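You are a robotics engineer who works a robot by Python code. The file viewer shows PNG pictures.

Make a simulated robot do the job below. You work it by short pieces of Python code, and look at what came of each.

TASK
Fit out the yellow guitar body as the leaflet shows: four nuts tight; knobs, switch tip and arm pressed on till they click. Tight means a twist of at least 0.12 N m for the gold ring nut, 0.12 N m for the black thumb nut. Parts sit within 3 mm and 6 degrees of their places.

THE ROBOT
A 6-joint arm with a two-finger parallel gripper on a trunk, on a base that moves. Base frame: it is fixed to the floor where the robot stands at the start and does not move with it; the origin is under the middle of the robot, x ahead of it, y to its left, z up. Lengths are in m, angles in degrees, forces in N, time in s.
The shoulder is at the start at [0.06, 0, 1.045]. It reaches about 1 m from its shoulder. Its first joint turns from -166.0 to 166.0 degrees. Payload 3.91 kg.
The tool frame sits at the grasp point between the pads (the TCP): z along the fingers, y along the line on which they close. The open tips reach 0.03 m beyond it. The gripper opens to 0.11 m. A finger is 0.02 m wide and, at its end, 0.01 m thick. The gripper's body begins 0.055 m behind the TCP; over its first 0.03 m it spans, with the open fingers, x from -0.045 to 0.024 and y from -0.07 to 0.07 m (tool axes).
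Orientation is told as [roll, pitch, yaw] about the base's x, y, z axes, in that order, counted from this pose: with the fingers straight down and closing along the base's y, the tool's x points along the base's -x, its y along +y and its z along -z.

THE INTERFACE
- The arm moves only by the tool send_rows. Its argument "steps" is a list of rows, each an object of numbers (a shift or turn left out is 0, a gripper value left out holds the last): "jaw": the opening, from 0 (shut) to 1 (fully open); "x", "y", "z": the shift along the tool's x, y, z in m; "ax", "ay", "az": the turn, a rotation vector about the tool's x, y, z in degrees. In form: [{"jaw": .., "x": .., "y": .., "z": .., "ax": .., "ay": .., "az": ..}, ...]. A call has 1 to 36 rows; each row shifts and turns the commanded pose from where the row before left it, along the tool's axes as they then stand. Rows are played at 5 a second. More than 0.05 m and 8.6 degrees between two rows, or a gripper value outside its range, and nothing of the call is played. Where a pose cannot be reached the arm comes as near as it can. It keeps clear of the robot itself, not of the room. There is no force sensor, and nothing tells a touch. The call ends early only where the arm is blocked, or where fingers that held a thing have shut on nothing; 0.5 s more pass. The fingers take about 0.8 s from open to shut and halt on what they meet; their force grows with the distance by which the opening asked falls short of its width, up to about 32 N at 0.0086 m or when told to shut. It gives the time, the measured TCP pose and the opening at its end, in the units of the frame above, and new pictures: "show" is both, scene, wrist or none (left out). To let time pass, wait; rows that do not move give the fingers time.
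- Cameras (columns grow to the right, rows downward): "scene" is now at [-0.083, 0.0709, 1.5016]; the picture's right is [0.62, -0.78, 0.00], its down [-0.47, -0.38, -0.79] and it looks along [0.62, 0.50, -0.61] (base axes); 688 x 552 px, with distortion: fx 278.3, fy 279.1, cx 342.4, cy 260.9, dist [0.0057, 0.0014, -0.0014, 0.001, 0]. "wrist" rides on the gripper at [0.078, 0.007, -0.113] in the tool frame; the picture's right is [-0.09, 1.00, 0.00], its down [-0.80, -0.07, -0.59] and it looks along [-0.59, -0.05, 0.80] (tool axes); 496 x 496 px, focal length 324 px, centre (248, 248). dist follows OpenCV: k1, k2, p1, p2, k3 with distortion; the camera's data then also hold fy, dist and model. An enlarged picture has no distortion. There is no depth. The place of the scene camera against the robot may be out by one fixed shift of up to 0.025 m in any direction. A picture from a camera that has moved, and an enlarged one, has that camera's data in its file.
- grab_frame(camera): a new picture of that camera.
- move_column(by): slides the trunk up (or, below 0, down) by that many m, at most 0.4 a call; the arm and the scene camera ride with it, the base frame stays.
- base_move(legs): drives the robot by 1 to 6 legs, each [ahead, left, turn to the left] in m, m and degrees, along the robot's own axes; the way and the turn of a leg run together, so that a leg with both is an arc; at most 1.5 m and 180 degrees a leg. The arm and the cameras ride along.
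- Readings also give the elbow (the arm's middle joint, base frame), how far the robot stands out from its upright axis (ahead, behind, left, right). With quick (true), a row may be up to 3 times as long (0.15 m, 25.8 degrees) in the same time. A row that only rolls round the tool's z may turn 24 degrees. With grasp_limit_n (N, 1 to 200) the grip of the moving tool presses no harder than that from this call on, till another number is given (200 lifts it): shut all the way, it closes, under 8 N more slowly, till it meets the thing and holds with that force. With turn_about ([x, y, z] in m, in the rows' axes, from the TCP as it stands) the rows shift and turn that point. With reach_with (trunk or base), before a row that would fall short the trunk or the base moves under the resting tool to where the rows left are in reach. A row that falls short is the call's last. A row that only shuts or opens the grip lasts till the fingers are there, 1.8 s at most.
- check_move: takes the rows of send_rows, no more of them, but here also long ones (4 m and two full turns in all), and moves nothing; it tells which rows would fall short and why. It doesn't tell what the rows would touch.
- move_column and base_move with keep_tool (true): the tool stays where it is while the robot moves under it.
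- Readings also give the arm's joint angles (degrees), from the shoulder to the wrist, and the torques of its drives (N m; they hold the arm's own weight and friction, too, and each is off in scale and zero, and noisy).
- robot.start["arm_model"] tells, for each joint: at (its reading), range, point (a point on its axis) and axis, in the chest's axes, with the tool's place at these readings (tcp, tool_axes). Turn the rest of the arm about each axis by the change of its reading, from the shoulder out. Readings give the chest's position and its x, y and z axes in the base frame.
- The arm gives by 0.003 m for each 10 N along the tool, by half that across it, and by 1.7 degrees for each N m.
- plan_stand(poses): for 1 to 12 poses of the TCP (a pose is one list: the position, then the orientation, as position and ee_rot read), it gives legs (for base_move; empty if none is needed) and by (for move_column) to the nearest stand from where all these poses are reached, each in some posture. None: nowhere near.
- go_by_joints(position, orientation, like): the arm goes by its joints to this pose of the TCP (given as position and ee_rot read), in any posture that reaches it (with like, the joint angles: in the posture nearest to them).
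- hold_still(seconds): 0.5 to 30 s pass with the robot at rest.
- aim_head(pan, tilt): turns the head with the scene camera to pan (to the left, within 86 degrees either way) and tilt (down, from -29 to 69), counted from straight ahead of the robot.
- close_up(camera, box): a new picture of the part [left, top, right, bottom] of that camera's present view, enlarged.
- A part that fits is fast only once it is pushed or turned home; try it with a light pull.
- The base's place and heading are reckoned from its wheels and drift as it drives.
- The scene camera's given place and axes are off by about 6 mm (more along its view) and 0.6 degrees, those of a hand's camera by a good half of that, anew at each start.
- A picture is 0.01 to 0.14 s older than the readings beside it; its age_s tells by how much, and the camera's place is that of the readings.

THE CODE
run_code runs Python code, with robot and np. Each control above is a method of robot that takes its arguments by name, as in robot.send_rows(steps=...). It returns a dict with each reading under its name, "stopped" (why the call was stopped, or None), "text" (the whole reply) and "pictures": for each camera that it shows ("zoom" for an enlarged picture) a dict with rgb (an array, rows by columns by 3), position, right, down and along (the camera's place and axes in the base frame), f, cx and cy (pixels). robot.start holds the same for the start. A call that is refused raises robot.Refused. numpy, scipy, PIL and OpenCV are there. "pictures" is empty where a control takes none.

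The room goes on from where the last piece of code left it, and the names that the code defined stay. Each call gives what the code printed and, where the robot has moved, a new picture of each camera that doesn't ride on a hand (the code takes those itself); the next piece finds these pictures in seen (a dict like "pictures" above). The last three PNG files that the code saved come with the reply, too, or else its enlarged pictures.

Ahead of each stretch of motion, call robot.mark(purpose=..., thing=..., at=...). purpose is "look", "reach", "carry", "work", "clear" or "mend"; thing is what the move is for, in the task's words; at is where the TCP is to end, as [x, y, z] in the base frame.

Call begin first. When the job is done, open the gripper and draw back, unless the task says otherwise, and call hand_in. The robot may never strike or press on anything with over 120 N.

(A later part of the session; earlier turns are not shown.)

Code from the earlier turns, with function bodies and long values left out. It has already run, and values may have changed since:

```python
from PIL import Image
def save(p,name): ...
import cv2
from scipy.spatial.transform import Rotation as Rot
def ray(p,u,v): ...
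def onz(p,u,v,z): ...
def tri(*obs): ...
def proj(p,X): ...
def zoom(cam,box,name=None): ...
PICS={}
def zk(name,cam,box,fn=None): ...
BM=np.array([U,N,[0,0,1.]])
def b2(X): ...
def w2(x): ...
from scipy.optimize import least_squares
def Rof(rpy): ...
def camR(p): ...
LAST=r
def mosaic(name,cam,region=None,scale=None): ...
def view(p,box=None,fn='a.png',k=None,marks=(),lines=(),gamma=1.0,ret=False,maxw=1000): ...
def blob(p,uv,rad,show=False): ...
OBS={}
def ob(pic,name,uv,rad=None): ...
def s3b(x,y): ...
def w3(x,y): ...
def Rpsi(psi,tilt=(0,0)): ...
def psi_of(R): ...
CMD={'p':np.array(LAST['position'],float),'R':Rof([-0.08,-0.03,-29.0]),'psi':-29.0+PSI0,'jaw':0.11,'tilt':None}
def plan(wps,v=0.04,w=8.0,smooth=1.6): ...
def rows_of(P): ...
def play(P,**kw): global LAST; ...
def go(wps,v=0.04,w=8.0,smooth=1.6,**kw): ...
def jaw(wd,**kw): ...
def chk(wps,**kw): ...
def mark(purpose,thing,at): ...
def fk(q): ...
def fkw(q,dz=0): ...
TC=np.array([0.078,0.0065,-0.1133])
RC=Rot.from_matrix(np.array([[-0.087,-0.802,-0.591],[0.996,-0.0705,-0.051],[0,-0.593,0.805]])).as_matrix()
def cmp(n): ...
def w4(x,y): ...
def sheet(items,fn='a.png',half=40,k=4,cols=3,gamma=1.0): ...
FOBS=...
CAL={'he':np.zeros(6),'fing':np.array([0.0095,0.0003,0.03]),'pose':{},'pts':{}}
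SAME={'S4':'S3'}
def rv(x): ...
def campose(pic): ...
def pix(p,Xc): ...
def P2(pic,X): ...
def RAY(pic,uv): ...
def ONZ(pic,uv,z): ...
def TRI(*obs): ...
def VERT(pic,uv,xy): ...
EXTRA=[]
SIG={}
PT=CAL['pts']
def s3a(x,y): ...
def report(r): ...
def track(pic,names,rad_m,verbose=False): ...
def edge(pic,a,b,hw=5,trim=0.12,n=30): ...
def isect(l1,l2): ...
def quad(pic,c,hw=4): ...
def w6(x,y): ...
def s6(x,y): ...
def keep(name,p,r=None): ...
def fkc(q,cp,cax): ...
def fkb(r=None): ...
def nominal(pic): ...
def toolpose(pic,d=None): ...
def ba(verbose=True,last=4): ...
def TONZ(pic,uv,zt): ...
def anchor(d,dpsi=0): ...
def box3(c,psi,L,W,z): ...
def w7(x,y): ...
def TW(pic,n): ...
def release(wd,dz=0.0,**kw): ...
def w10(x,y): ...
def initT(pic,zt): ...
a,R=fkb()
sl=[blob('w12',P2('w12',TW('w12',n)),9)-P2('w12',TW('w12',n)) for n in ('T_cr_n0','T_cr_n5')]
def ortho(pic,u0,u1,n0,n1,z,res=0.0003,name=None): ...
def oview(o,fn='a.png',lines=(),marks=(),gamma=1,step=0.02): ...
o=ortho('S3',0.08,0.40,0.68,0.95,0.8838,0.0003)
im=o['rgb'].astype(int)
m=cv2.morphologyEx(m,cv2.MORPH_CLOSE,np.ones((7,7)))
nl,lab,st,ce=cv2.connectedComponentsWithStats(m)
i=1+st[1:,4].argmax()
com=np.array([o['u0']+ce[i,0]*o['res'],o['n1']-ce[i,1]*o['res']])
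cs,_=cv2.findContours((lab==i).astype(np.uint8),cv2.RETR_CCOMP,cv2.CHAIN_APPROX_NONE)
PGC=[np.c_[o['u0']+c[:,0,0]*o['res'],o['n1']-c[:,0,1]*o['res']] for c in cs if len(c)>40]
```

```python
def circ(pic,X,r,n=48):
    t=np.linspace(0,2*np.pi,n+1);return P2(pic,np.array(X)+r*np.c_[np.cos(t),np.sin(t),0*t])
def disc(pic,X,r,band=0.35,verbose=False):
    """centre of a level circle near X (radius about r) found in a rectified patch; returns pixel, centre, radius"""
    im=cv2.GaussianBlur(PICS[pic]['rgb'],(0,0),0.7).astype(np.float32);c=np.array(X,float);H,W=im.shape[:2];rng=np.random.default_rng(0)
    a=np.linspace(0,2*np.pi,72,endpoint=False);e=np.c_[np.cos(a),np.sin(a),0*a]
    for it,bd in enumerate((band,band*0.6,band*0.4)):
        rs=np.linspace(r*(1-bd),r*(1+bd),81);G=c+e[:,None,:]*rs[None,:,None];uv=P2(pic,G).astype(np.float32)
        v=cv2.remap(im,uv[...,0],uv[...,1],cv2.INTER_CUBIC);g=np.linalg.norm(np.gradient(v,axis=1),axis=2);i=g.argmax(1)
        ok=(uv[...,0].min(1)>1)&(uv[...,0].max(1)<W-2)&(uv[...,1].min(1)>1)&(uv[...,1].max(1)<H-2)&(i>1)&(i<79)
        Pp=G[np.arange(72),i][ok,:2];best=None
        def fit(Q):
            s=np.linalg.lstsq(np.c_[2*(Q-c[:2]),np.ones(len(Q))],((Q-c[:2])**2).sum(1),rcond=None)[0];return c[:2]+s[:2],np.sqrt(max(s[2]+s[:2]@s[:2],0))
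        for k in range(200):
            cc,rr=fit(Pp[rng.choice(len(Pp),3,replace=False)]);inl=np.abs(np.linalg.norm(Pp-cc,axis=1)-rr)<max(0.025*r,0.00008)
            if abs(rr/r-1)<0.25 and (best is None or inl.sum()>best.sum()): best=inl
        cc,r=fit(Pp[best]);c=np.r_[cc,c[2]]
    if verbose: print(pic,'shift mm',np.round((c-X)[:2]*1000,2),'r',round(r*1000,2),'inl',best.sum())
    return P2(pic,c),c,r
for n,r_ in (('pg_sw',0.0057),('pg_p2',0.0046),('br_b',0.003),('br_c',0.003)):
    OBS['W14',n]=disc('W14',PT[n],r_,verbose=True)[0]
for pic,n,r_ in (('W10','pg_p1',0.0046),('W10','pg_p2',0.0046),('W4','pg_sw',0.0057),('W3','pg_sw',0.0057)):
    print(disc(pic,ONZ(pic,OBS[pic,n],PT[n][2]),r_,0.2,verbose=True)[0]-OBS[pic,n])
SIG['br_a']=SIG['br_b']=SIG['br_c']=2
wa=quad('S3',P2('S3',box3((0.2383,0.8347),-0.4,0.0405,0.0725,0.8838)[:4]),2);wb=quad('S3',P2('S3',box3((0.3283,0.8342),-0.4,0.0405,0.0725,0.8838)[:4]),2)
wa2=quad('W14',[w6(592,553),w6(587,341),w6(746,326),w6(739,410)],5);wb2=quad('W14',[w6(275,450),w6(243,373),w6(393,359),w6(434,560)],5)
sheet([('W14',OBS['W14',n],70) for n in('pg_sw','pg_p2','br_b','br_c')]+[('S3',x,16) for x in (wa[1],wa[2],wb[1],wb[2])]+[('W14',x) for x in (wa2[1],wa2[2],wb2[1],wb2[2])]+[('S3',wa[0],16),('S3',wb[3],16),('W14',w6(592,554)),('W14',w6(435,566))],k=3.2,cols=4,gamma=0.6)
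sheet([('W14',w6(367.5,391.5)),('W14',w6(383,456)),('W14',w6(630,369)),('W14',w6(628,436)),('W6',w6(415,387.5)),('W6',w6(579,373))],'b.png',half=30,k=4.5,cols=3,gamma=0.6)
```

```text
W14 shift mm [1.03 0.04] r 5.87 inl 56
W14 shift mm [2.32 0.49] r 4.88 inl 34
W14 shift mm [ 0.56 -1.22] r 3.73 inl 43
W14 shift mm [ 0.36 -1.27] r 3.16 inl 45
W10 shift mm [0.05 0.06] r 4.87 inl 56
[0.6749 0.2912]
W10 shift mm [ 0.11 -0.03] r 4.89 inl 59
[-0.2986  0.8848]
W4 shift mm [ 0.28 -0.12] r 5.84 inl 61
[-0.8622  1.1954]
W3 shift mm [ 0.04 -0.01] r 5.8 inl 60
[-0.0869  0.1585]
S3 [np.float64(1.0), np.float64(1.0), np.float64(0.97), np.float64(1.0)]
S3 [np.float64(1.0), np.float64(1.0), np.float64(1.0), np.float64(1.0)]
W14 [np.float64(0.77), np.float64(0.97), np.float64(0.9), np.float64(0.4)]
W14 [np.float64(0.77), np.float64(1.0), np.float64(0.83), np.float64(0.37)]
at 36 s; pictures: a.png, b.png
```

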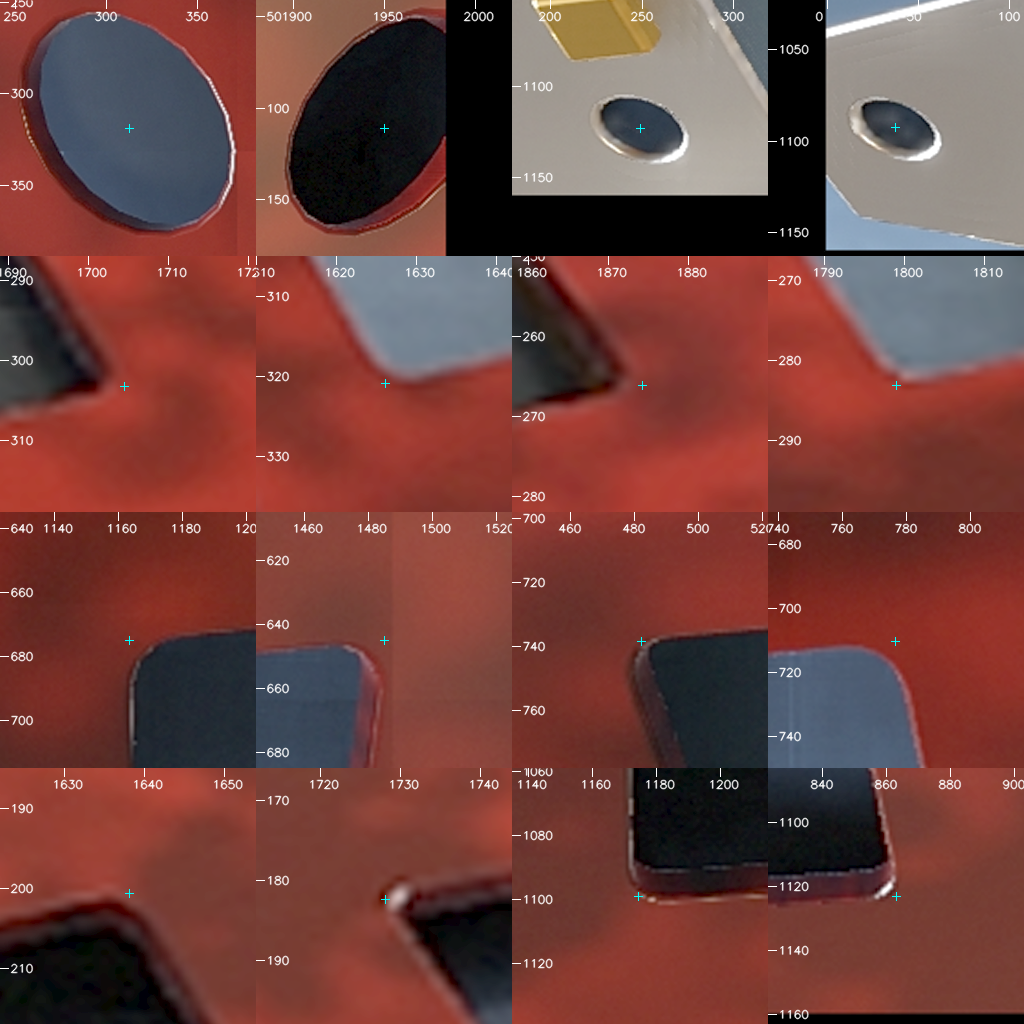

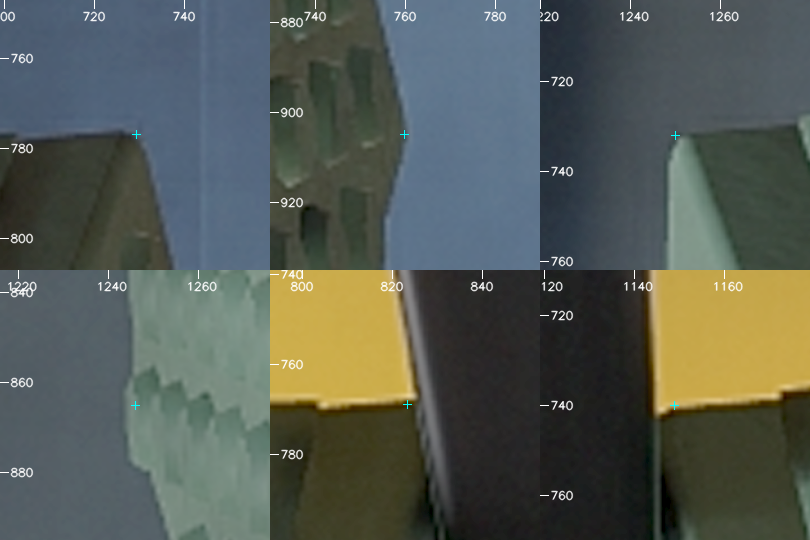

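```python
FOBS+= [('W14',1,-1,(730,776)),('W14',-1,-1,(760.5,903)),('W14',1,1,(1248.5,732.3))]
for n,a,b in (('wa1',wa[1],wa2[1]),('wa2',wa[2],wa2[2]),('wb1',wb[1],(476,739)),('wb2',wb[2],wb2[2]),('wa0',wa[0],(1172,1101.5)),('wb3',wb[3],(864,1124))):
    ob('S3',n,a);ob('W14',n,b);SIG[n]=1.5
for pic,n,r_ in (('W10','pg_p1',0.0048),('W10','pg_p2',0.0048),('W4','pg_sw',0.0058),('W3','pg_sw',0.0058)): OBS[pic,n]=disc(pic,ONZ(pic,OBS[pic,n],PT[n][2]),r_,0.2)[0]
def s14(x,y): return (x*0.93,y*0.93)
for i,(x,y) in enumerate([(743.5,270),(739.5,249),(735.5,228),(731.5,207),(728,187),(724,167)]): ob('S14',f'C_n{i}',s14(x,y),5.2)
for i,(x,y) in enumerate([(695.5,281),(691.5,259.5),(688,238),(684.5,217.5),(681.5,197),(678,177)]): ob('S14',f'C_f{i}',s14(x,y),5.2)
track('S14',[n for n in PT if n[:2]=='B_'],0.0024)
EXTRA.append(lambda D:[(D[n][2]-D['pg_sw'][2])/0.0002 for n in ('pg_p1','pg_p2','wa0','wa1','wa2','wb1','wb2','wb3')])
ba(last=12)
for n in ('pg_p1','pg_p2','pg_sw','wa0','wa1','wa2','wb1','wb2','wb3','pot1','pot2','sw','cB0','B_n0','bk_n0'): print(n,PT[n],np.round(CAL['sd'][n]*1000,2))
print('thick',VERT('W14',(1190,1089.5),ONZ('W14',(1190,1100.3),PT['wa0'][2])),VERT('W14',(840,1116),ONZ('W14',(840,1125.5),PT['wa0'][2])))
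print('tool',toolpose('W14')[0]);print('cream',np.mean([ONZ('S14',uv,PT['B_n0'][2]) for (p,n),uv in OBS.items() if n[:2]=='C_'],0))
for k in CAL['pose']:
    p=PICS[k]
    if p['cam']=='wrist':
        a,R=toolpose(k);Rc=Rot.from_matrix(camR(p)).as_matrix()@RC.T
        print(k,'fk',np.round((nominal(k)[0]-a)*1000,1),'read',np.round((b2(p['tcp'])-a)*1000,1),'cam',np.round((b2(p['position']-Rc@TC)-a)*1000,1),'cmd',np.round((b2(p['cmd'][0])-a)*1000,1) if 'cmd' in p else None)
```

```text
B_f3 REJ [-0.2 -0.1] [0.85 1.17] 0.03
cost 80.8 dof 330 he [ 3.29  1.08 -3.27] [ 0.14 -0.17  0.37] sd [0.38 0.25 0.73] [0.07 0.09 0.06] fing [0.0096 0.0007 0.03  ]
  S3 [ -5.53 -14.7  -12.64] [ 0.1   0.42 -0.12]
  W3 [0.36 0.08 0.07] [ 0.01 -0.03 -0.02]
  W4 [ 0.32 -0.2   0.07] [-0.01 -0.   -0.04]
  s2_pu [ -5.65 -16.34 -13.57] [ 0.2   0.43 -0.08]
  A0 [ -5.41 -15.59 -11.39] [-0.07  0.41  0.14]
  W5 [ 0.09 -0.14  0.08] [-0.    0.    0.01]
  W6 [0.25 0.32 0.35] [-0.01  0.09  0.  ]
  W7 [ 0.26 -0.14 -0.47] [-0.01 -0.04 -0.01]
  W10 [-0.58  1.06 -0.03] [ 0.02  0.01 -0.01]
  W11 [-0.57 -0.51 -0.38] [-0.   -0.01 -0.  ]
  W14 [-0.28 -0.1   0.28] [ 0.01 -0.01  0.04]
pg_p1 [0.1225 0.7332 0.8819] [0.32 0.33 0.87]
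pg_p2 [0.1807 0.7481 0.8818] [0.35 0.3  0.84]
pg_sw [0.3509 0.7495 0.8818] [0.47 0.35 0.85]
wa0 [0.2604 0.8721 0.8819] [0.43 0.52 0.87]
wa1 [0.2601 0.7997 0.8819] [0.39 0.38 0.87]
wa2 [0.2199 0.7998 0.8818] [0.37 0.38 0.87]
wb1 [0.3501 0.7994 0.8818] [0.5  0.41 0.87]
wb2 [0.3099 0.7994 0.8818] [0.44 0.39 0.87]
wb3 [0.3103 0.8719 0.8819] [0.49 0.53 0.87]
pot1 [-0.3291  0.6802  0.9238] [0.58 0.85 1.42]
pot2 [-0.271   0.695   0.9238] [0.47 0.86 1.42]
sw [-0.1006  0.696   0.9218] [0.28 0.96 1.51]
cB0 [-0.141   0.8168  0.9028] [0.29 0.51 0.96]
B_n0 [-0.2025  0.7567  0.914 ] [0.3  0.46 0.93]
bk_n0 [0.236  0.6269 0.8952] [0.34 0.23 0.84]
thick (np.float64(0.8793), np.float64(0.31)) (np.float64(0.8796), np.float64(0.21))
tool [0.2832 0.8133 0.9214]
cream [-0.1211  0.7802  0.914 ]
W3 fk [-0.4 -0.1 -0.1] read [0.8 2.6 0.4] cam [0.8 1.6 0.3] cmd None
W4 fk [-0.3  0.2 -0.1] read [1.3 0.3 1. ] cam [0.  0.2 0.4] cmd [ 1.5  3.  -0.6]
W5 fk [-0.1  0.1 -0.1] read [0.8 1.2 0.3] cam [-0.1  1.1  1.6] cmd [-1.1  0.4 -0.1]
W6 fk [-0.3 -0.3 -0.3] read [ 0.7  0.9 -1.1] cam [-1.4 -0.6 -1.3] cmd [-0.9  0.4 -2.1]
W7 fk [-0.3  0.1  0.5] read [-0.4  0.7 -0.5] cam [-0.5  0.8 -0.1] cmd [-0.3 -0.1 -1.8]
W10 fk [ 0.6 -1.1  0. ] read [ 0.5  2.1 -1.2] cam [0.1 2.7 0.5] cmd [-0.4  0.3 -1. ]
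W11 fk [0.6 0.5 0.4] read [-0.2  2.6  0.2] cam [-1.   1.  -0.3] cmd [ 0.1 -0.8 -1.7]
W14 fk [ 0.3  0.1 -0.3] read [-0.9  0.5  1.7] cam [ 0.1 -0.8  2.3] cmd [-0.4 -0.8  0.6]
at 36 s; pictures: none, as the robot has not moved
```

```python
mark('reach','pickguard',(0.2848,0.8130,0.9072))
go([(0.2846,0.8130,0.9072,89.85)],v=0.008)
mosaic('W15','wrist',[20,30,392,290])
for n,r_ in (('pg_sw',0.0058),): OBS['W15',n]=disc('W15',PT[n],r_,verbose=True)[0]
jaw(0.0,grasp_limit_n=30)
zk('w15b','wrist',[100,100,400,400],'a.png')
zk('s15','scene',[400,235,470,291],'b.png');
```

```text
t=37.2 stop=None cmd=[0.2846 0.813  0.9072] psi=89.8 fk-cmd=[1.  0.6 0.1] rot=[ 0.05  0.05 -0.38] read-cmd=[-0.1  0.7  1.8] grip=0.0633 chestz=1.044
   q=[-77.7, 50.5, 0.0, 73.6, 0.1, 55.8, -11.3] tq=[0.54, -24.67, 0.25, -6.34, -0.82, -0.07, -0.17]
W15 shift mm [ 0.01 -0.06] r 5.91 inl 61
t=38.4 stop=None cmd=[0.2846 0.813  0.9072] psi=89.8 fk-cmd=[0.6 1.5 0.1] rot=[-0.07 -0.01 -0.02] read-cmd=[-0.   2.2  1.1] grip=0.0492 chestz=1.044
   q=[-77.8, 50.6, 0.0, 73.4, 0.0, 56.0, -11.5] tq=[-0.38, -25.09, 0.33, -7.08, -0.86, -0.03, -0.09]
at 38 s; pictures: scene, a.png, b.png
```

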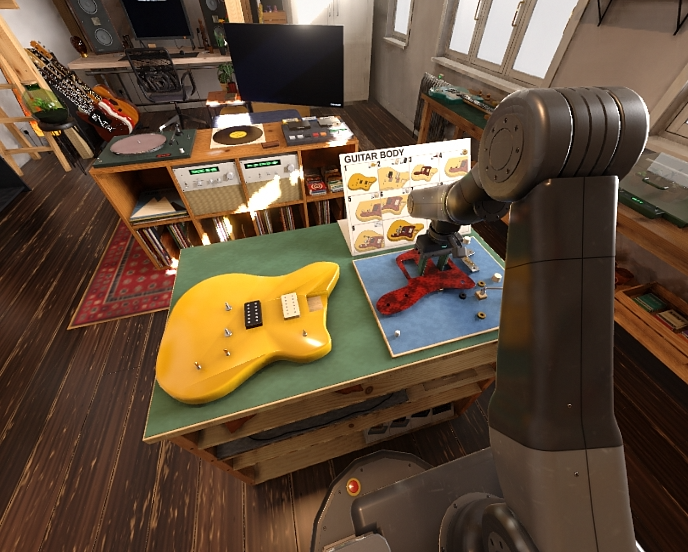

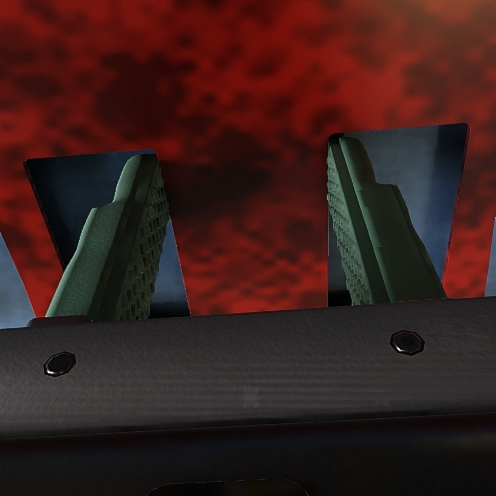

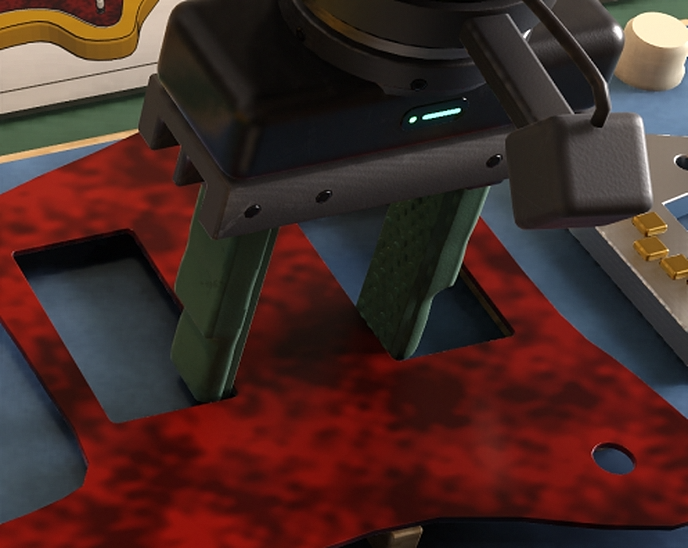

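```python
mosaic('W16','wrist',[20,30,392,250])
a,R=toolpose('W16');uv0,c0,_=disc('W16',PT['pg_sw'],0.0058,verbose=True)
PGT={n:(PT[n]+(c0-PT['pg_sw'])-a)@R for n in ('pg_p1','pg_p2','pg_sw','wa0','wa1','wa2','wb1','wb2','wb3')};print(PGT['pg_sw'],PGT['pg_p1'])
tg=np.array([-0.1006,0.6952,0])-(BM@Rpsi(89.85))@PGT['pg_sw'];print(tg)
mark('carry','pickguard',(tg[0],tg[1],0.945))
go([(None,None,0.94)],v=0.012,smooth=2)
mosaic('W17','wrist',[20,30,144,154])
uv1,c1,_=disc('W17',TW('W17',PGT['pg_sw']),0.0058,verbose=True);print(uv1-uv0)
if np.abs(uv1-uv0).max()<8 and LAST['grip_width']>0.045:
    go([(0.265,0.80,0.97,None,None,0.02),(0.2,0.785,0.985,None,None,0.03),(tg[0]+0.02,tg[1],0.985),(tg[0],tg[1],0.975,89.85,None,0.015),(None,None,0.958,None,None,0.01)],v=0.035,smooth=2.5)
mosaic('W18','wrist',[0,0,496,290])
mosaic('S18','scene',[160,265,340,385]);SAME['S18']='S3';PICS['S18']['with']='W18'
view('W18',None,'a.png');view('S18',None,'b.png');zk('s18t','scene',[350,225,560,360],'c.png');
```

```text
W16 shift mm [0.19 1.15] r 5.96 inl 58
[ 0.0637 -0.0661  0.0255] [0.0807 0.1623 0.0255]
[-0.1666  0.7591  0.0255]
t=39.9 stop=None cmd=[0.2846 0.813  0.94  ] psi=89.8 fk-cmd=[0.4 1.2 0.6] rot=[ 0.03 -0.03 -0.02] read-cmd=[-0.5  1.2  1.5] grip=0.0492 chestz=1.044
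   q=[-77.8, 47.7, 0.0, 72.5, 0.0, 59.7, -11.5] tq=[-0.81, -24.55, 0.13, -7.43, -0.96, 0.06, -0.12]
W17 shift mm [-0.7  -0.24] r 5.44 inl 50
[ 5.7452 -3.3478]
t=44.9 stop=None cmd=[-0.1666  0.7591  0.958 ] psi=89.8 fk-cmd=[-1.2  2.2  1.5] rot=[ 0.04 -0.05 -0.02] read-cmd=[ 0.2  2.  -1.1] grip=0.0492 chestz=1.0451
   q=[-124.9, 45.0, 0.0, 74.2, 0.0, 60.7, 35.6] tq=[0.66, -23.71, 0.24, -7.62, -0.91, -0.05, -0.14]
at 45 s; pictures: scene, a.png, b.png, c.png
```

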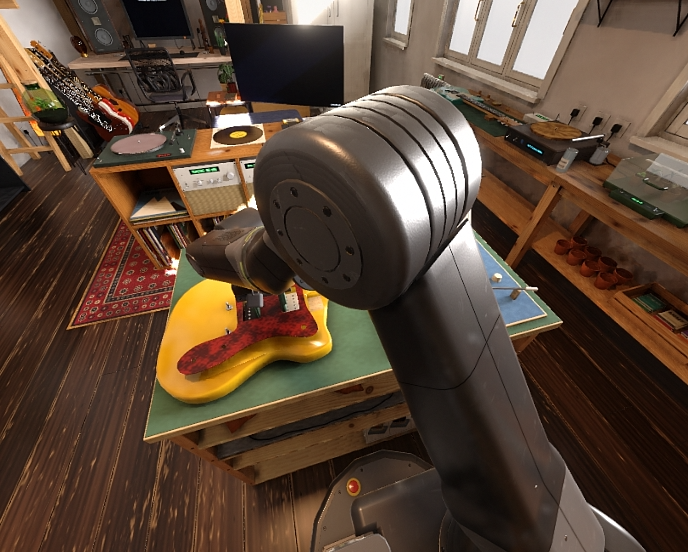

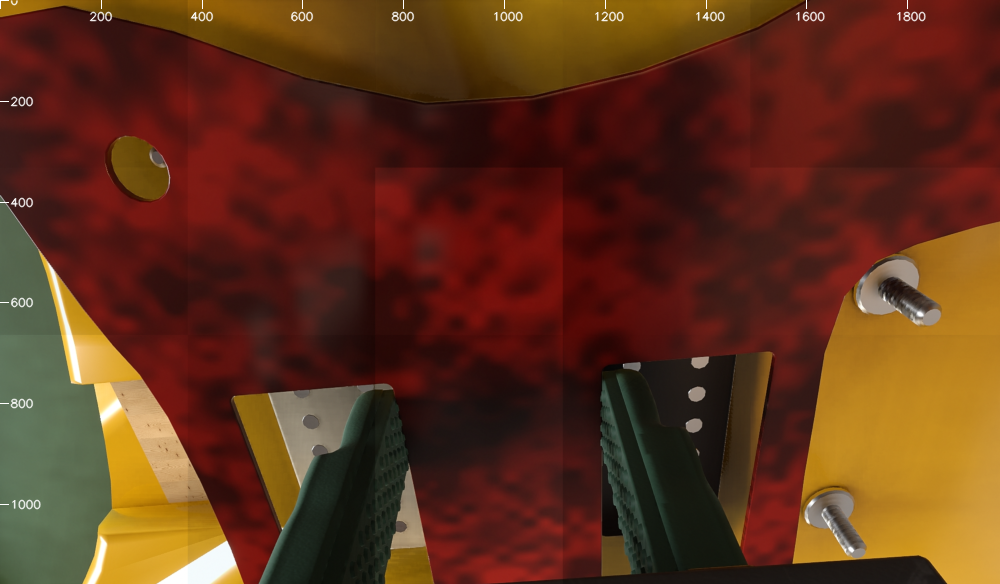

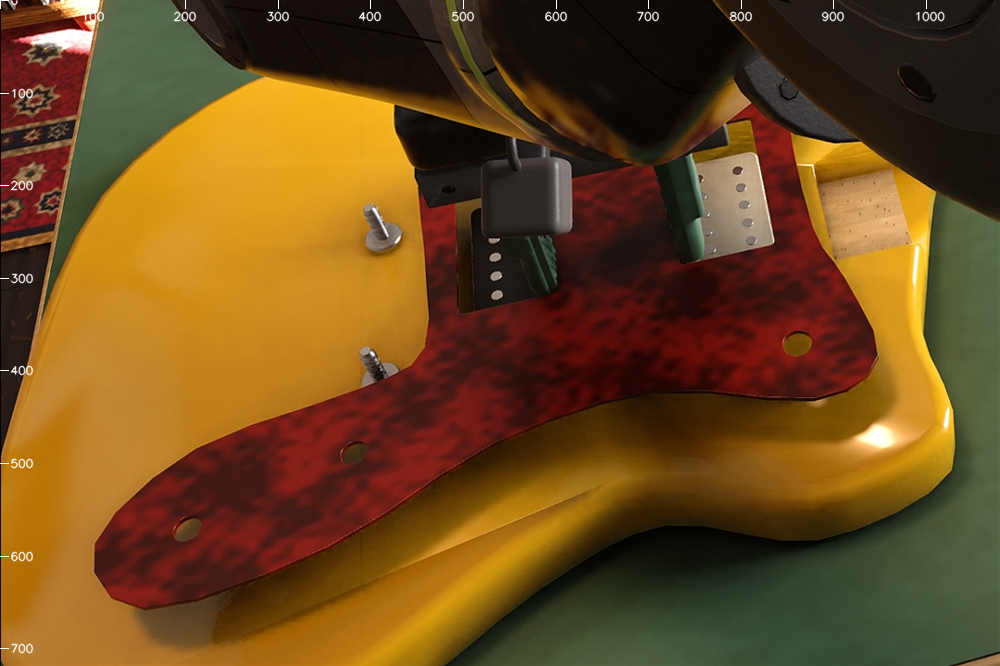

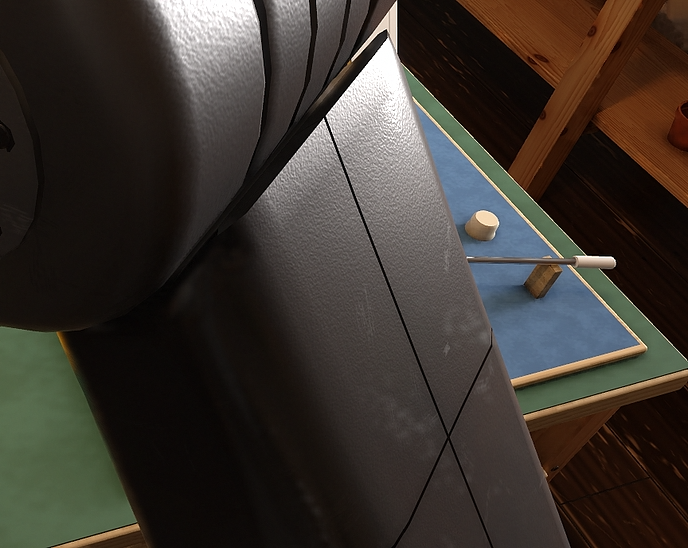

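```python
ob('W18','sw',w6(156,157.5),12);ob('W18','stud1',w6(931,316),17);ob('W18','stud2',w6(858,551.5),12)
ba(False)
print(track('W18',['B_f1','B_f2','B_f3'],0.0024,True))
ba(last=2)
def fitpose(model,obs,x0,prior=None):
    """model: name->xyz; obs: (pic,name,uv,sigma); returns R,t with world=R@(m-c)+t"""
    c=np.mean(list(model.values()),0)
    def f(x):
        R=rv(x[3:]);r=[(P2(pic,R@(model[n]-c)+x[:3])-uv)/s for pic,n,uv,s in obs]
        if prior is not None: r.append((x-x0)/prior)
        return np.concatenate(r)
    s=least_squares(f,x0,x_scale=0.001);R=rv(s.x[3:]);print('res',np.round(s.fun,1),'rot',np.round(np.degrees(s.x[3:]),2),'sd',np.round(np.sqrt(np.diag(np.linalg.inv(s.jac.T@s.jac)))*[1e3,1e3,1e3,57.3,57.3,57.3],2))
    return lambda m:(np.array(m)-c)@R.T+s.x[:3]
PGM={n:PT[n].copy() for n in PGT}
def s18(x,y): return np.array([x*1.08,y*1.08])
zpl=toolpose('W18')[0][2]-0.0255
obs=[]
for n,uv,r_ in (('pg_p1',s18(187,529),0.0047),('pg_p2',s18(355,452.5),0.0047),('pg_sw',s18(797,343.5),0.0057)):
    obs.append(('S18',n,disc('S18',ONZ('S18',uv,zpl),r_,0.25,True)[0],0.6))
obs.append(('W18','pg_sw',disc('W18',ONZ('W18',w6(137.5,168.5),zpl),0.0059,0.15,True)[0],1.5))
qa=quad('W18',[w6(601,560),w6(602,366),w6(775,351),w6(748,560)],5);qb=quad('W18',[w6(278,520),w6(230,396),w6(392,383),w6(432,575)],5)
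sheet([(o[0],o[2],24 if o[0]=='S18' else 80) for o in obs]+[('W18',x) for x in (qa[1],qa[2],qb[1],qb[2])]+[('W18',OBS['W18',n]) for n in('sw','stud1','stud2')],k=3.2,cols=4,gamma=0.6)
```

```text
B_f1 ok [ 0.7 -0.6] [0.89 1.12] 0.011
B_f2 ok [ 0.9 -0.5] [0.87 1.11] 0.013
B_f3 REJ [-1. -3.] [1.08 1.46] 0.121
[array([1381.5486,  780.7601]), array([1376.2432,  843.2588])]
cost 95.0 dof 342 he [ 3.24  1.14 -3.37] [ 0.14 -0.14  0.4 ] sd [0.35 0.25 0.69] [0.07 0.08 0.06] fing [0.0096 0.0007 0.03  ]
  W15 [-0.03  0.06 -0.01] [0. 0. 0.]
  W18 [ 0.41 -1.21 -0.5 ] [-0.02 -0.02 -0.01]
S18 shift mm [0.05 0.01] r 4.78 inl 29
S18 shift mm [-0.39  0.18] r 4.86 inl 40
S18 shift mm [-0.05  0.28] r 5.83 inl 43
W18 shift mm [0.09 0.23] r 6.03 inl 57
W18 [np.float64(0.53), np.float64(0.87), np.float64(0.47), np.float64(0.3)]
W18 [np.float64(1.0), np.float64(1.0), np.float64(0.8), np.float64(0.3)]
at 45 s; pictures: a.png
```

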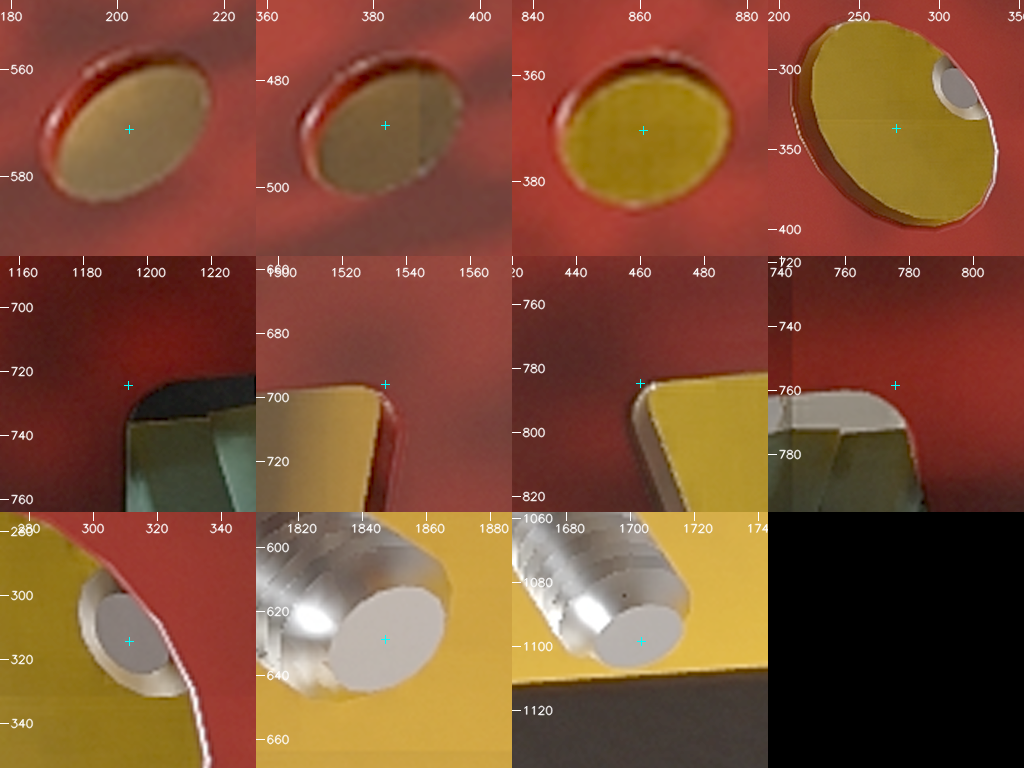

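```python
OBS['W18','sw']=np.array([312.5,311.5]);SIG['W18','sw']=1.5
dxy=lambda D,a,b:np.linalg.norm(D[a][:2]-D[b][:2])
print([(round(dxy(PT,a,b),4),round(dxy(PT,c,d),4)) for a,b,c,d in(('pot1','sw','pg_p1','pg_sw'),('pot2','sw','pg_p2','pg_sw'),('pot1','pot2','pg_p1','pg_p2'))])
EXTRA.append(lambda D:[(dxy(D,a,b)-dxy(D,c,d))/0.0002 for a,b,c,d in(('pot1','sw','pg_p1','pg_sw'),('pot2','sw','pg_p2','pg_sw'))])
ba(last=2)
PGM={n:PT[n].copy() for n in PGT}
obs=obs[:4]+[('W18','wa1',np.array([1194,724.5]),1.5),('W18','wa2',np.array([1540,695.5]),2),('W18','wb1',np.array([453,785.5]),2),('W18','wb2',np.array([775.5,758.5]),1.5)]
c=np.mean(list(PGM.values()),0)
F=fitpose(PGM,obs,np.r_[c+[-0.4516,-0.054,0.051],0,0,0])
def pgreport(F):
    for a,b in (('pg_p1','pot1'),('pg_p2','pot2'),('pg_sw','sw')): print(a,F(PGM[a]),b,PT[b],'need',np.round((PT[b]-F(PGM[a]))*1000,2))
    wA=(PGM['wa0']+PGM['wa2'])/2;wB=(PGM['wb1']+PGM['wb3'])/2
    Bc=np.mean([PT['B_'+n] for n in('n0','f0','n5','f5')],0);Cc=np.mean([ONZ('S14',uv,PT['B_n0'][2]) for (p,n),uv in OBS.items() if n[:2]=='C_' and p=='S14'],0)
    print('winA',np.round((Bc-F(wA))*1000,2),'winB',np.round((Cc-F(wB))*1000,2),Bc,Cc)
pgreport(F);print(toolpose('W18')[0])
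for n,uv in (('pot1',(166,449)),('pot2',(479,314))): print(VERT('s2_pots',uv,PT[n]))
print('bushing dia',np.linalg.norm(ONZ('s2_pots',(143,459),0.902)-ONZ('s2_pots',(188,438),0.902)),'sw dia',np.linalg.norm(ONZ('s2_sw',(389,474),0.907)-ONZ('s2_sw',(439,467),0.907)))
```

```text
[(np.float64(0.229), np.float64(0.229)), (np.float64(0.1703), np.float64(0.1702)), (np.float64(0.06), np.float64(0.0601))]
cost 95.7 dof 344 he [ 3.19  1.15 -3.38] [ 0.15 -0.13  0.39] sd [0.35 0.25 0.69] [0.07 0.08 0.06] fing [0.0096 0.0007 0.03  ]
  W15 [-0.04  0.03 -0.02] [ 0.  0. -0.]
  W18 [ 0.47 -1.21 -0.35] [-0.04 -0.03  0.02]
res [-0.3 -0.1 -0.6  0.6  0.8 -0.2  0.  -0.3 -0.6  0.3 -0.5  0.1 -0.4  0.4
  1.1 -0. ] rot [ 0.11 -0.26 -0.16] sd [0.09 0.13 0.28 0.31 0.22 0.11]
pg_p1 [-0.3301  0.6806  0.9332] pot1 [-0.3293  0.6804  0.9242] need [ 0.78 -0.18 -8.98]
pg_p2 [-0.2718  0.6952  0.9335] pot2 [-0.2711  0.6951  0.9242] need [ 0.75 -0.13 -9.28]
pg_sw [-0.1016  0.696   0.9343] sw [-0.1008  0.6955  0.9228] need [  0.78  -0.5  -11.44]
winA [  0.5   -0.99 -19.75] winB [  0.83  -1.9  -20.18] [-0.2116  0.7819  0.9142] [-0.1212  0.7804  0.9142]
[-0.1673  0.76    0.9592]
(np.float64(0.9012), np.float64(0.08))
(np.float64(0.9012), np.float64(0.08))
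bushing dia 0.00843380771069714 sw dia 0.010267217627092281
at 45 s; pictures: none, as the robot has not moved
```

```python
c0=b2(CMD['p'])
go([(c0[0]+0.0008,c0[1]-0.0007,0.954,CMD['psi']-0.12),(None,None,0.9432)],v=0.005)
def pgmeasure(k):
    w,s=f'W{k}',f'S{k}'
    mosaic(w,'wrist',[30,40,496,290]);mosaic(s,'scene',[160,295,340,385]);SAME[s]='S3';PICS[s]['with']=w
    print(track(w,['stud1','stud2'],0.00195,True),track(w,['sw'],0.0012,True));ba(last=1)
    view(w,None,'a.png');view(s,None,'b.png')
pgmeasure(19)
o19=[('W19',)+o[1:] for o in obs if o[0]=='W18']
uv=disc('W19',ONZ('W19',obs[3][2]-[120,160],toolpose('W19')[0][2]-0.025),0.0059,0.15,True)[0];print(uv+[120,160]-obs[3][2])
sheet([('S19',P2('S19',PT[n]),30) for n in('pot1','pot2','sw')]+[('W19',uv,90)],'c.png',k=3.4,cols=4,gamma=0.7)
```

```text
t=46.2 stop=None cmd=[-0.1658  0.7584  0.9432] psi=89.7 fk-cmd=[-1.   1.5  1.1] rot=[-0.05 -0.11  0.2 ] read-cmd=[0.2 1.7 1.3] grip=0.0492 chestz=1.0451
   q=[-124.9, 46.1, 0.0, 75.1, 0.0, 58.8, 35.5] tq=[-0.52, -23.6, 0.49, -7.54, -1.05, -0.03, -0.05]
stud1 ok [2.4 3.6] [0.86 1.35] 0.011
sw REJ [11.7  8.8] [1.   1.51] 0.051
[array([1806.6538,  525.0441])] []
cost 96.6 dof 346 he [ 3.21  1.17 -3.42] [ 0.15 -0.13  0.39] sd [0.34 0.25 0.69] [0.07 0.08 0.06] fing [0.0096 0.0007 0.03  ]
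  W19 [ 0.13 -0.21 -0.2 ] [-0.   -0.01  0.01]
W19 shift mm [-0.   -0.03] r 6.02 inl 58
[-0.1106 -0.315 ]
at 46 s; pictures: scene, a.png, b.png, c.png
```

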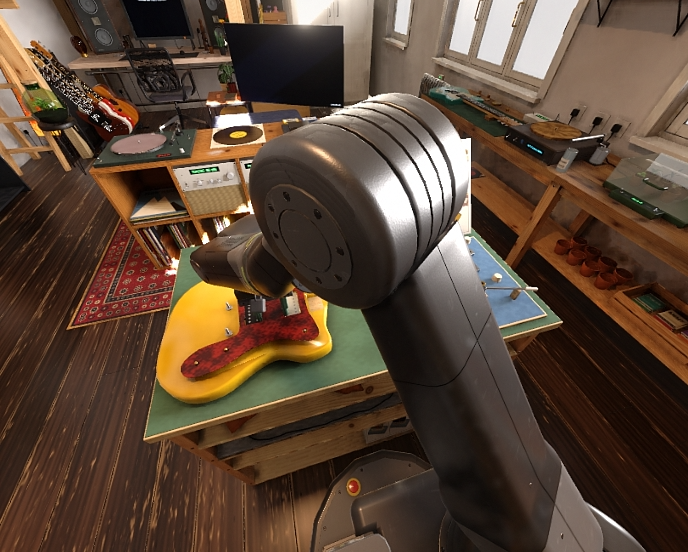

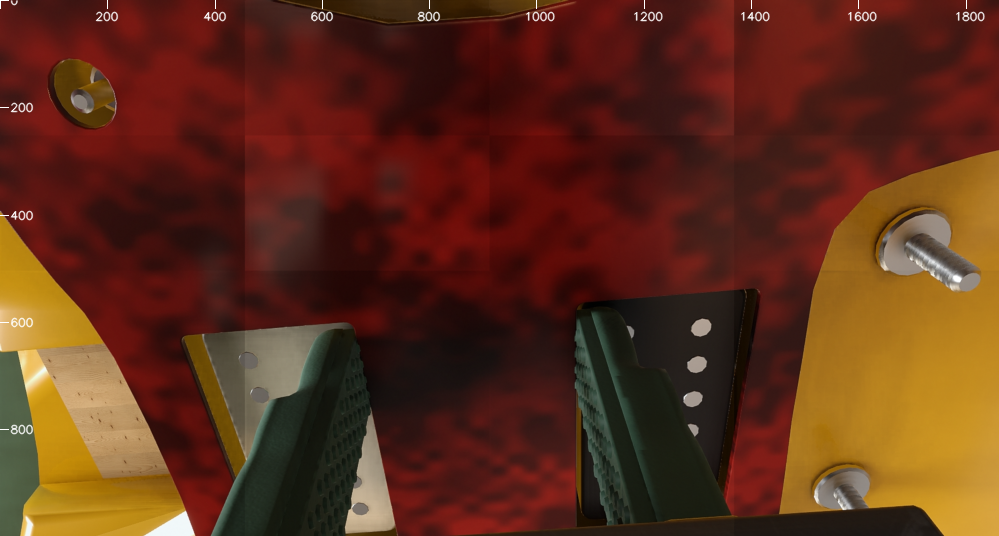

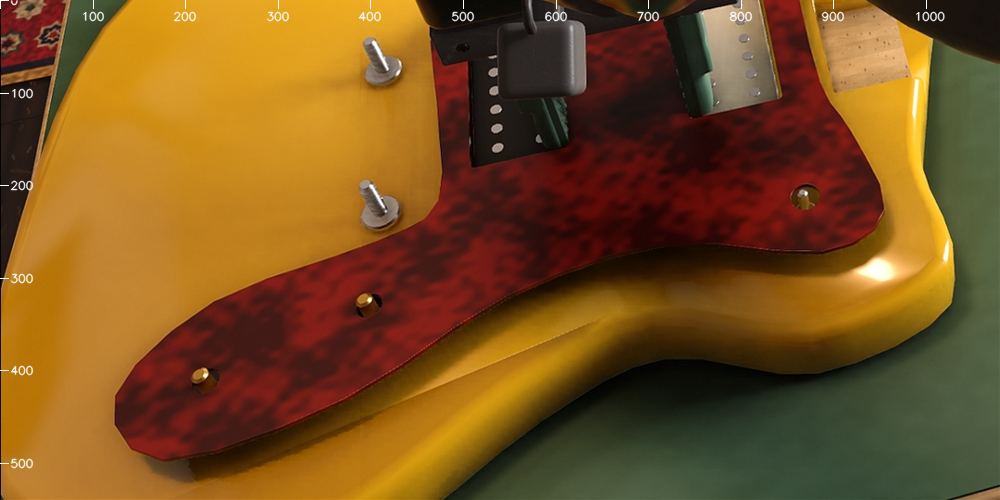

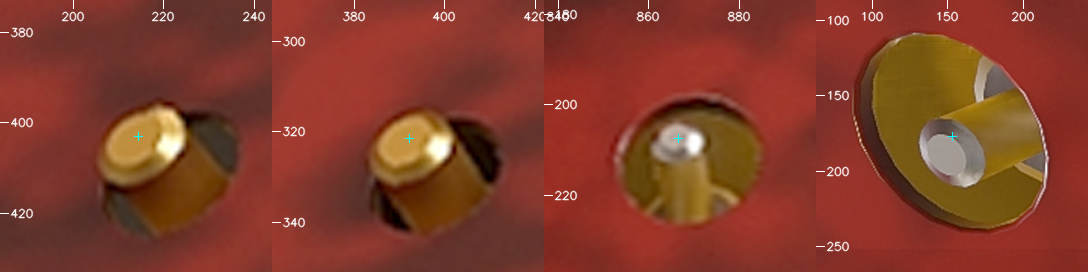

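```python
ob('W19','sw',(149,188.5),13);ba(False);track('W19',['B_f1','B_f2','B_f3'],0.0024,True);ba(last=1)
a8,R8=toolpose('W18');a9,R9=toolpose('W19')
PGM={n:PT[n].copy() for n in PGT};c=np.mean(list(PGM.values()),0)
F=fitpose(PGM,obs,np.r_[c+[-0.4516,-0.054,0.051],0,0,0])
F9=lambda m:a9+((F(m)-a8)@R8)@R9.T
pgreport(F9);print(a9)
ims=[]
for n,r_ in (('pg_p1',0.0048),('pg_p2',0.0048),('pg_sw',0.0058)):
    c=P2('S19',F9(PGM[n]));ims.append(view('S19',[c[0]-24,c[1]-24,c[0]+24,c[1]+24],k=7,lines=[circ('S19',F9(PGM[n]),r_)],gamma=0.7,ret=True)[:330,:330])
Image.fromarray(np.hstack(ims)).save('a.png')
```

```text
B_f1 ok [ 1.2 -0.6] [0.86 1.11] 0.012
B_f2 ok [ 0.8 -0.8] [0.84 1.12] 0.01
B_f3 REJ [-2.1 -3.2] [0.96 1.25] 0.072
cost 103.8 dof 352 he [ 3.26  1.16 -3.45] [ 0.14 -0.14  0.41] sd [0.34 0.25 0.69] [0.07 0.08 0.06] fing [0.0096 0.0007 0.03  ]
  W19 [ 0.56 -0.53  0.18] [ 0.01  0.01 -0.05]
res [-0.2 -0.1 -0.6  0.6  0.7 -0.2  0.  -0.3 -0.7  0.3 -0.4  0.1 -0.3  0.4
  1.  -0.1] rot [ 0.12 -0.2  -0.11] sd [0.09 0.13 0.28 0.31 0.22 0.11]
pg_p1 [-0.3289  0.6797  0.9188] pot1 [-0.3294  0.6805  0.9243] need [-0.48  0.81  5.5 ]
pg_p2 [-0.2707  0.6944  0.919 ] pot2 [-0.2712  0.6952  0.9243] need [-0.52  0.83  5.25]
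pg_sw [-0.1004  0.6953  0.9196] sw [-0.1009  0.6959  0.9226] need [-0.48  0.63  2.92]
winA [-0.72 -0.11 -5.06] winB [-0.4  -1.07 -5.41] [-0.2117  0.782   0.9143] [-0.1213  0.7804  0.9143]
[-0.1662  0.7593  0.9445]
at 46 s; pictures: a.png
```

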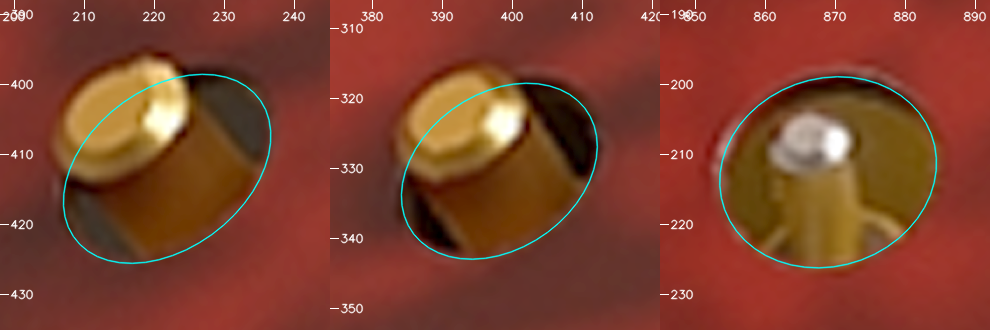

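```python
c0=b2(CMD['p'])
s=np.r_[c0+[-0.0003,0.0004,-0.0004],CMD['psi'],0.0,CMD['tilt']];s2=s.copy();s2[4]=0.056
play(np.array([s,s,s2]))
mosaic('W20','wrist',[30,30,496,290]);mosaic('S20','scene',[160,295,340,385]);SAME['S20']='S3';PICS['S20']['with']='W20'
view('W20',None,'a.png');view('S20',None,'b.png')
```

```text
t=47.3 stop=None cmd=[-0.1661  0.7588  0.9428] psi=89.7 fk-cmd=[-0.6  1.   1.5] rot=[-0.05 -0.1   0.1 ] read-cmd=[-0.2  2.5  0.8] grip=0.0561 chestz=1.0451
   q=[-124.9, 46.1, 0.0, 75.1, 0.0, 58.8, 35.6] tq=[0.48, -23.09, 0.36, -7.36, -0.87, 0.06, -0.13]
at 47 s; pictures: scene, a.png, b.png
```

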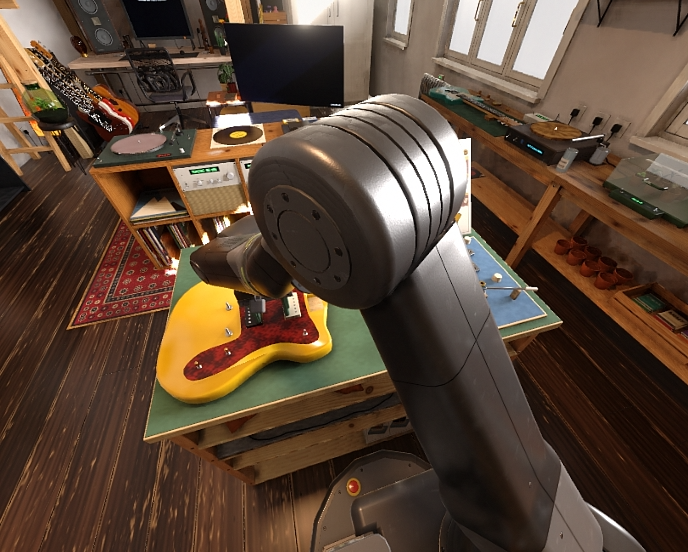

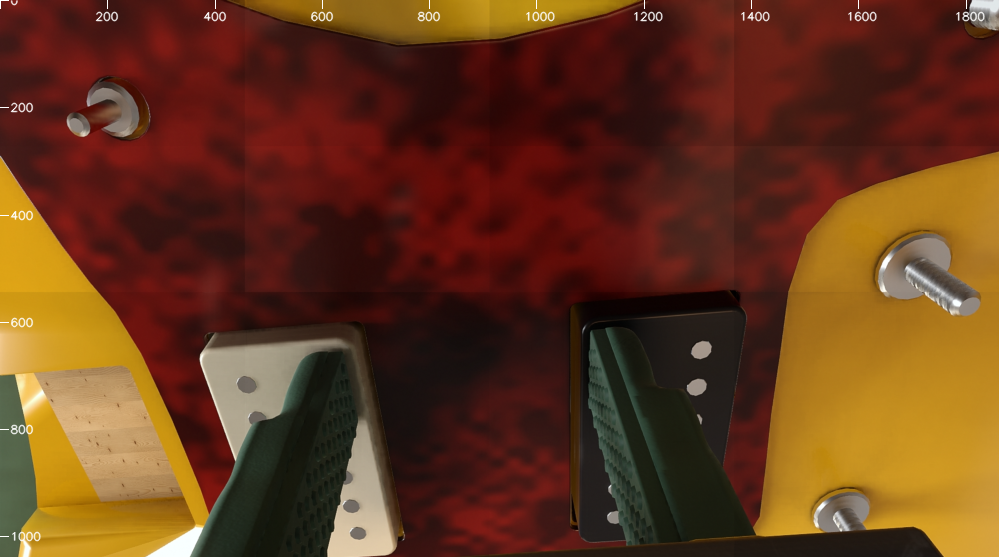

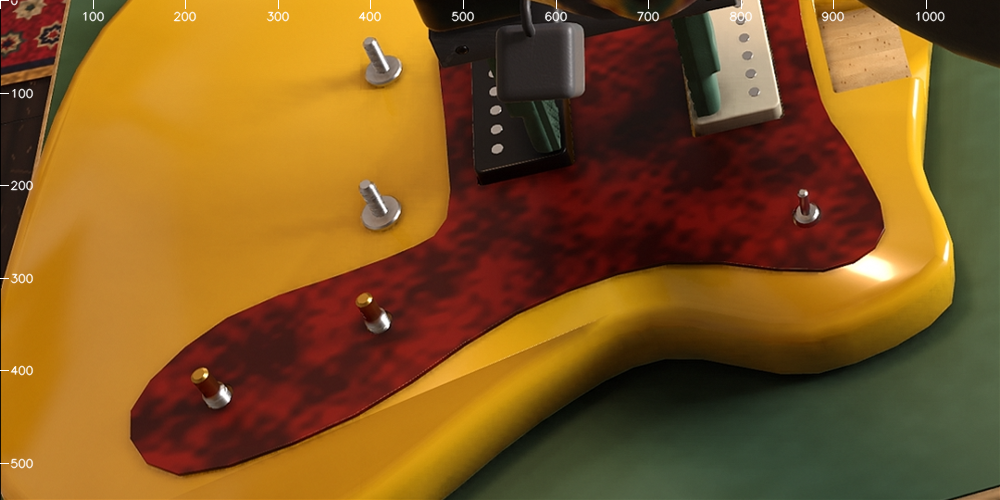

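```python
print(track('W20',['stud1'],0.00195,True),track('W20',['B_f1','B_f2'],0.0024,True));ob('W20','sw',(78*1.866,124*1.866),13)
ba(last=1)
zpl=[]
for uv8,uv20 in (((95,543),(131,411)),((149,609),(181,474)),((820,399),(826,269))):
    X=ONZ('S18',s18(*uv8),0.9335);zpl.append(VERT('S20',s18(*uv20),X+[0.0008,-0.0003,0]))
print('plate top z',zpl,'body',PT['cB0'][2])
print('gold1',PT['gold1'],'gold2',PT['gold2'],'blk1',PT['blk1'])
for n,r_ in (('gold1',0.0095),('gold1',0.0043)): disc('W4',PT[n],r_,0.2,True)
for n,r_ in (('blk1',0.0088),('blk1',0.0031)): disc('W3',PT[n],r_,0.2,True)
try: print(robot.check_move(steps=[{'az':20,'z':0.0002}])['text'])
except Exception as e: print(e)
assert max(z for z,e in zpl)<0.9075
g=PT['gold1']
mark('clear','pickguard',(-0.166,0.759,0.98))
mark('reach','gold ring nut',(g[0],g[1],0.90))
go([(None,None,0.972,None,None,0.025),(-0.13,0.75,0.99,99,0.05),(g[0]-0.03,g[1]+0.005,0.975,190,0.034),(g[0],g[1],0.95,200),(None,None,0.918,None,None,0.016)],v=0.045)
mosaic('W21','wrist',[60,40,430,284]);view('W21',None,'a.png')
mosaic('S21','scene',[350,225,570,365]);SAME['S21']='S3';PICS['S21']['with']='W21';view('S21',None,'b.png')
mosaic('S21g','scene',[160,275,350,385]);SAME['S21g']='S3';view('S21g',None,'c.png')
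```

```text
stud1 ok [1.8 9.1] [0.89 1.36] 0.01
B_f1 ok [3.2 4.4] [0.86 1.11] 0.015
B_f2 REJ [-0.6  1.9] [1.07 1.47] 0.121
[array([1806.3423,  570.6911])] [array([1298.0057,  720.9848])]
cost 114.3 dof 358 he [ 3.3   1.19 -3.5 ] [ 0.15 -0.14  0.41] sd [0.34 0.25 0.69] [0.07 0.08 0.06] fing [0.0096 0.0007 0.03  ]
  W20 [ 0.29 -0.51 -0.12] [ 0.01 -0.02  0.09]
plate top z [(np.float64(0.904), np.float64(0.21)), (np.float64(0.9062), np.float64(0.13)), (np.float64(0.9053), np.float64(1.09))] body 0.9028829836939748
gold1 [0.3412 0.6456 0.8756] gold2 [0.404  0.7358 0.8756] blk1 [0.3302 0.7128 0.8772]
W4 shift mm [0.14 0.02] r 8.82 inl 68
W4 shift mm [ 0.14 -0.01] r 4.2 inl 63
W3 shift mm [0.04 0.19] r 8.42 inl 52
W3 shift mm [ 0.08 -0.03] r 3.25 inl 50
every row is in reach
t=52.2 stop=None cmd=[0.3412 0.6456 0.918 ] psi=200.0 fk-cmd=[-0.1  1.7  1.3] rot=[ 0.05  0.2  -0.38] read-cmd=[0.7 2.4 0.5] grip=0.0334 chestz=1.0453
   q=[-66.0, 37.9, 0.0, 97.3, 0.3, 44.8, -133.3] tq=[-0.02, -18.17, 0.43, -4.77, -0.83, -0.09, -0.12]
at 52 s; pictures: scene, a.png, b.png, c.png
```

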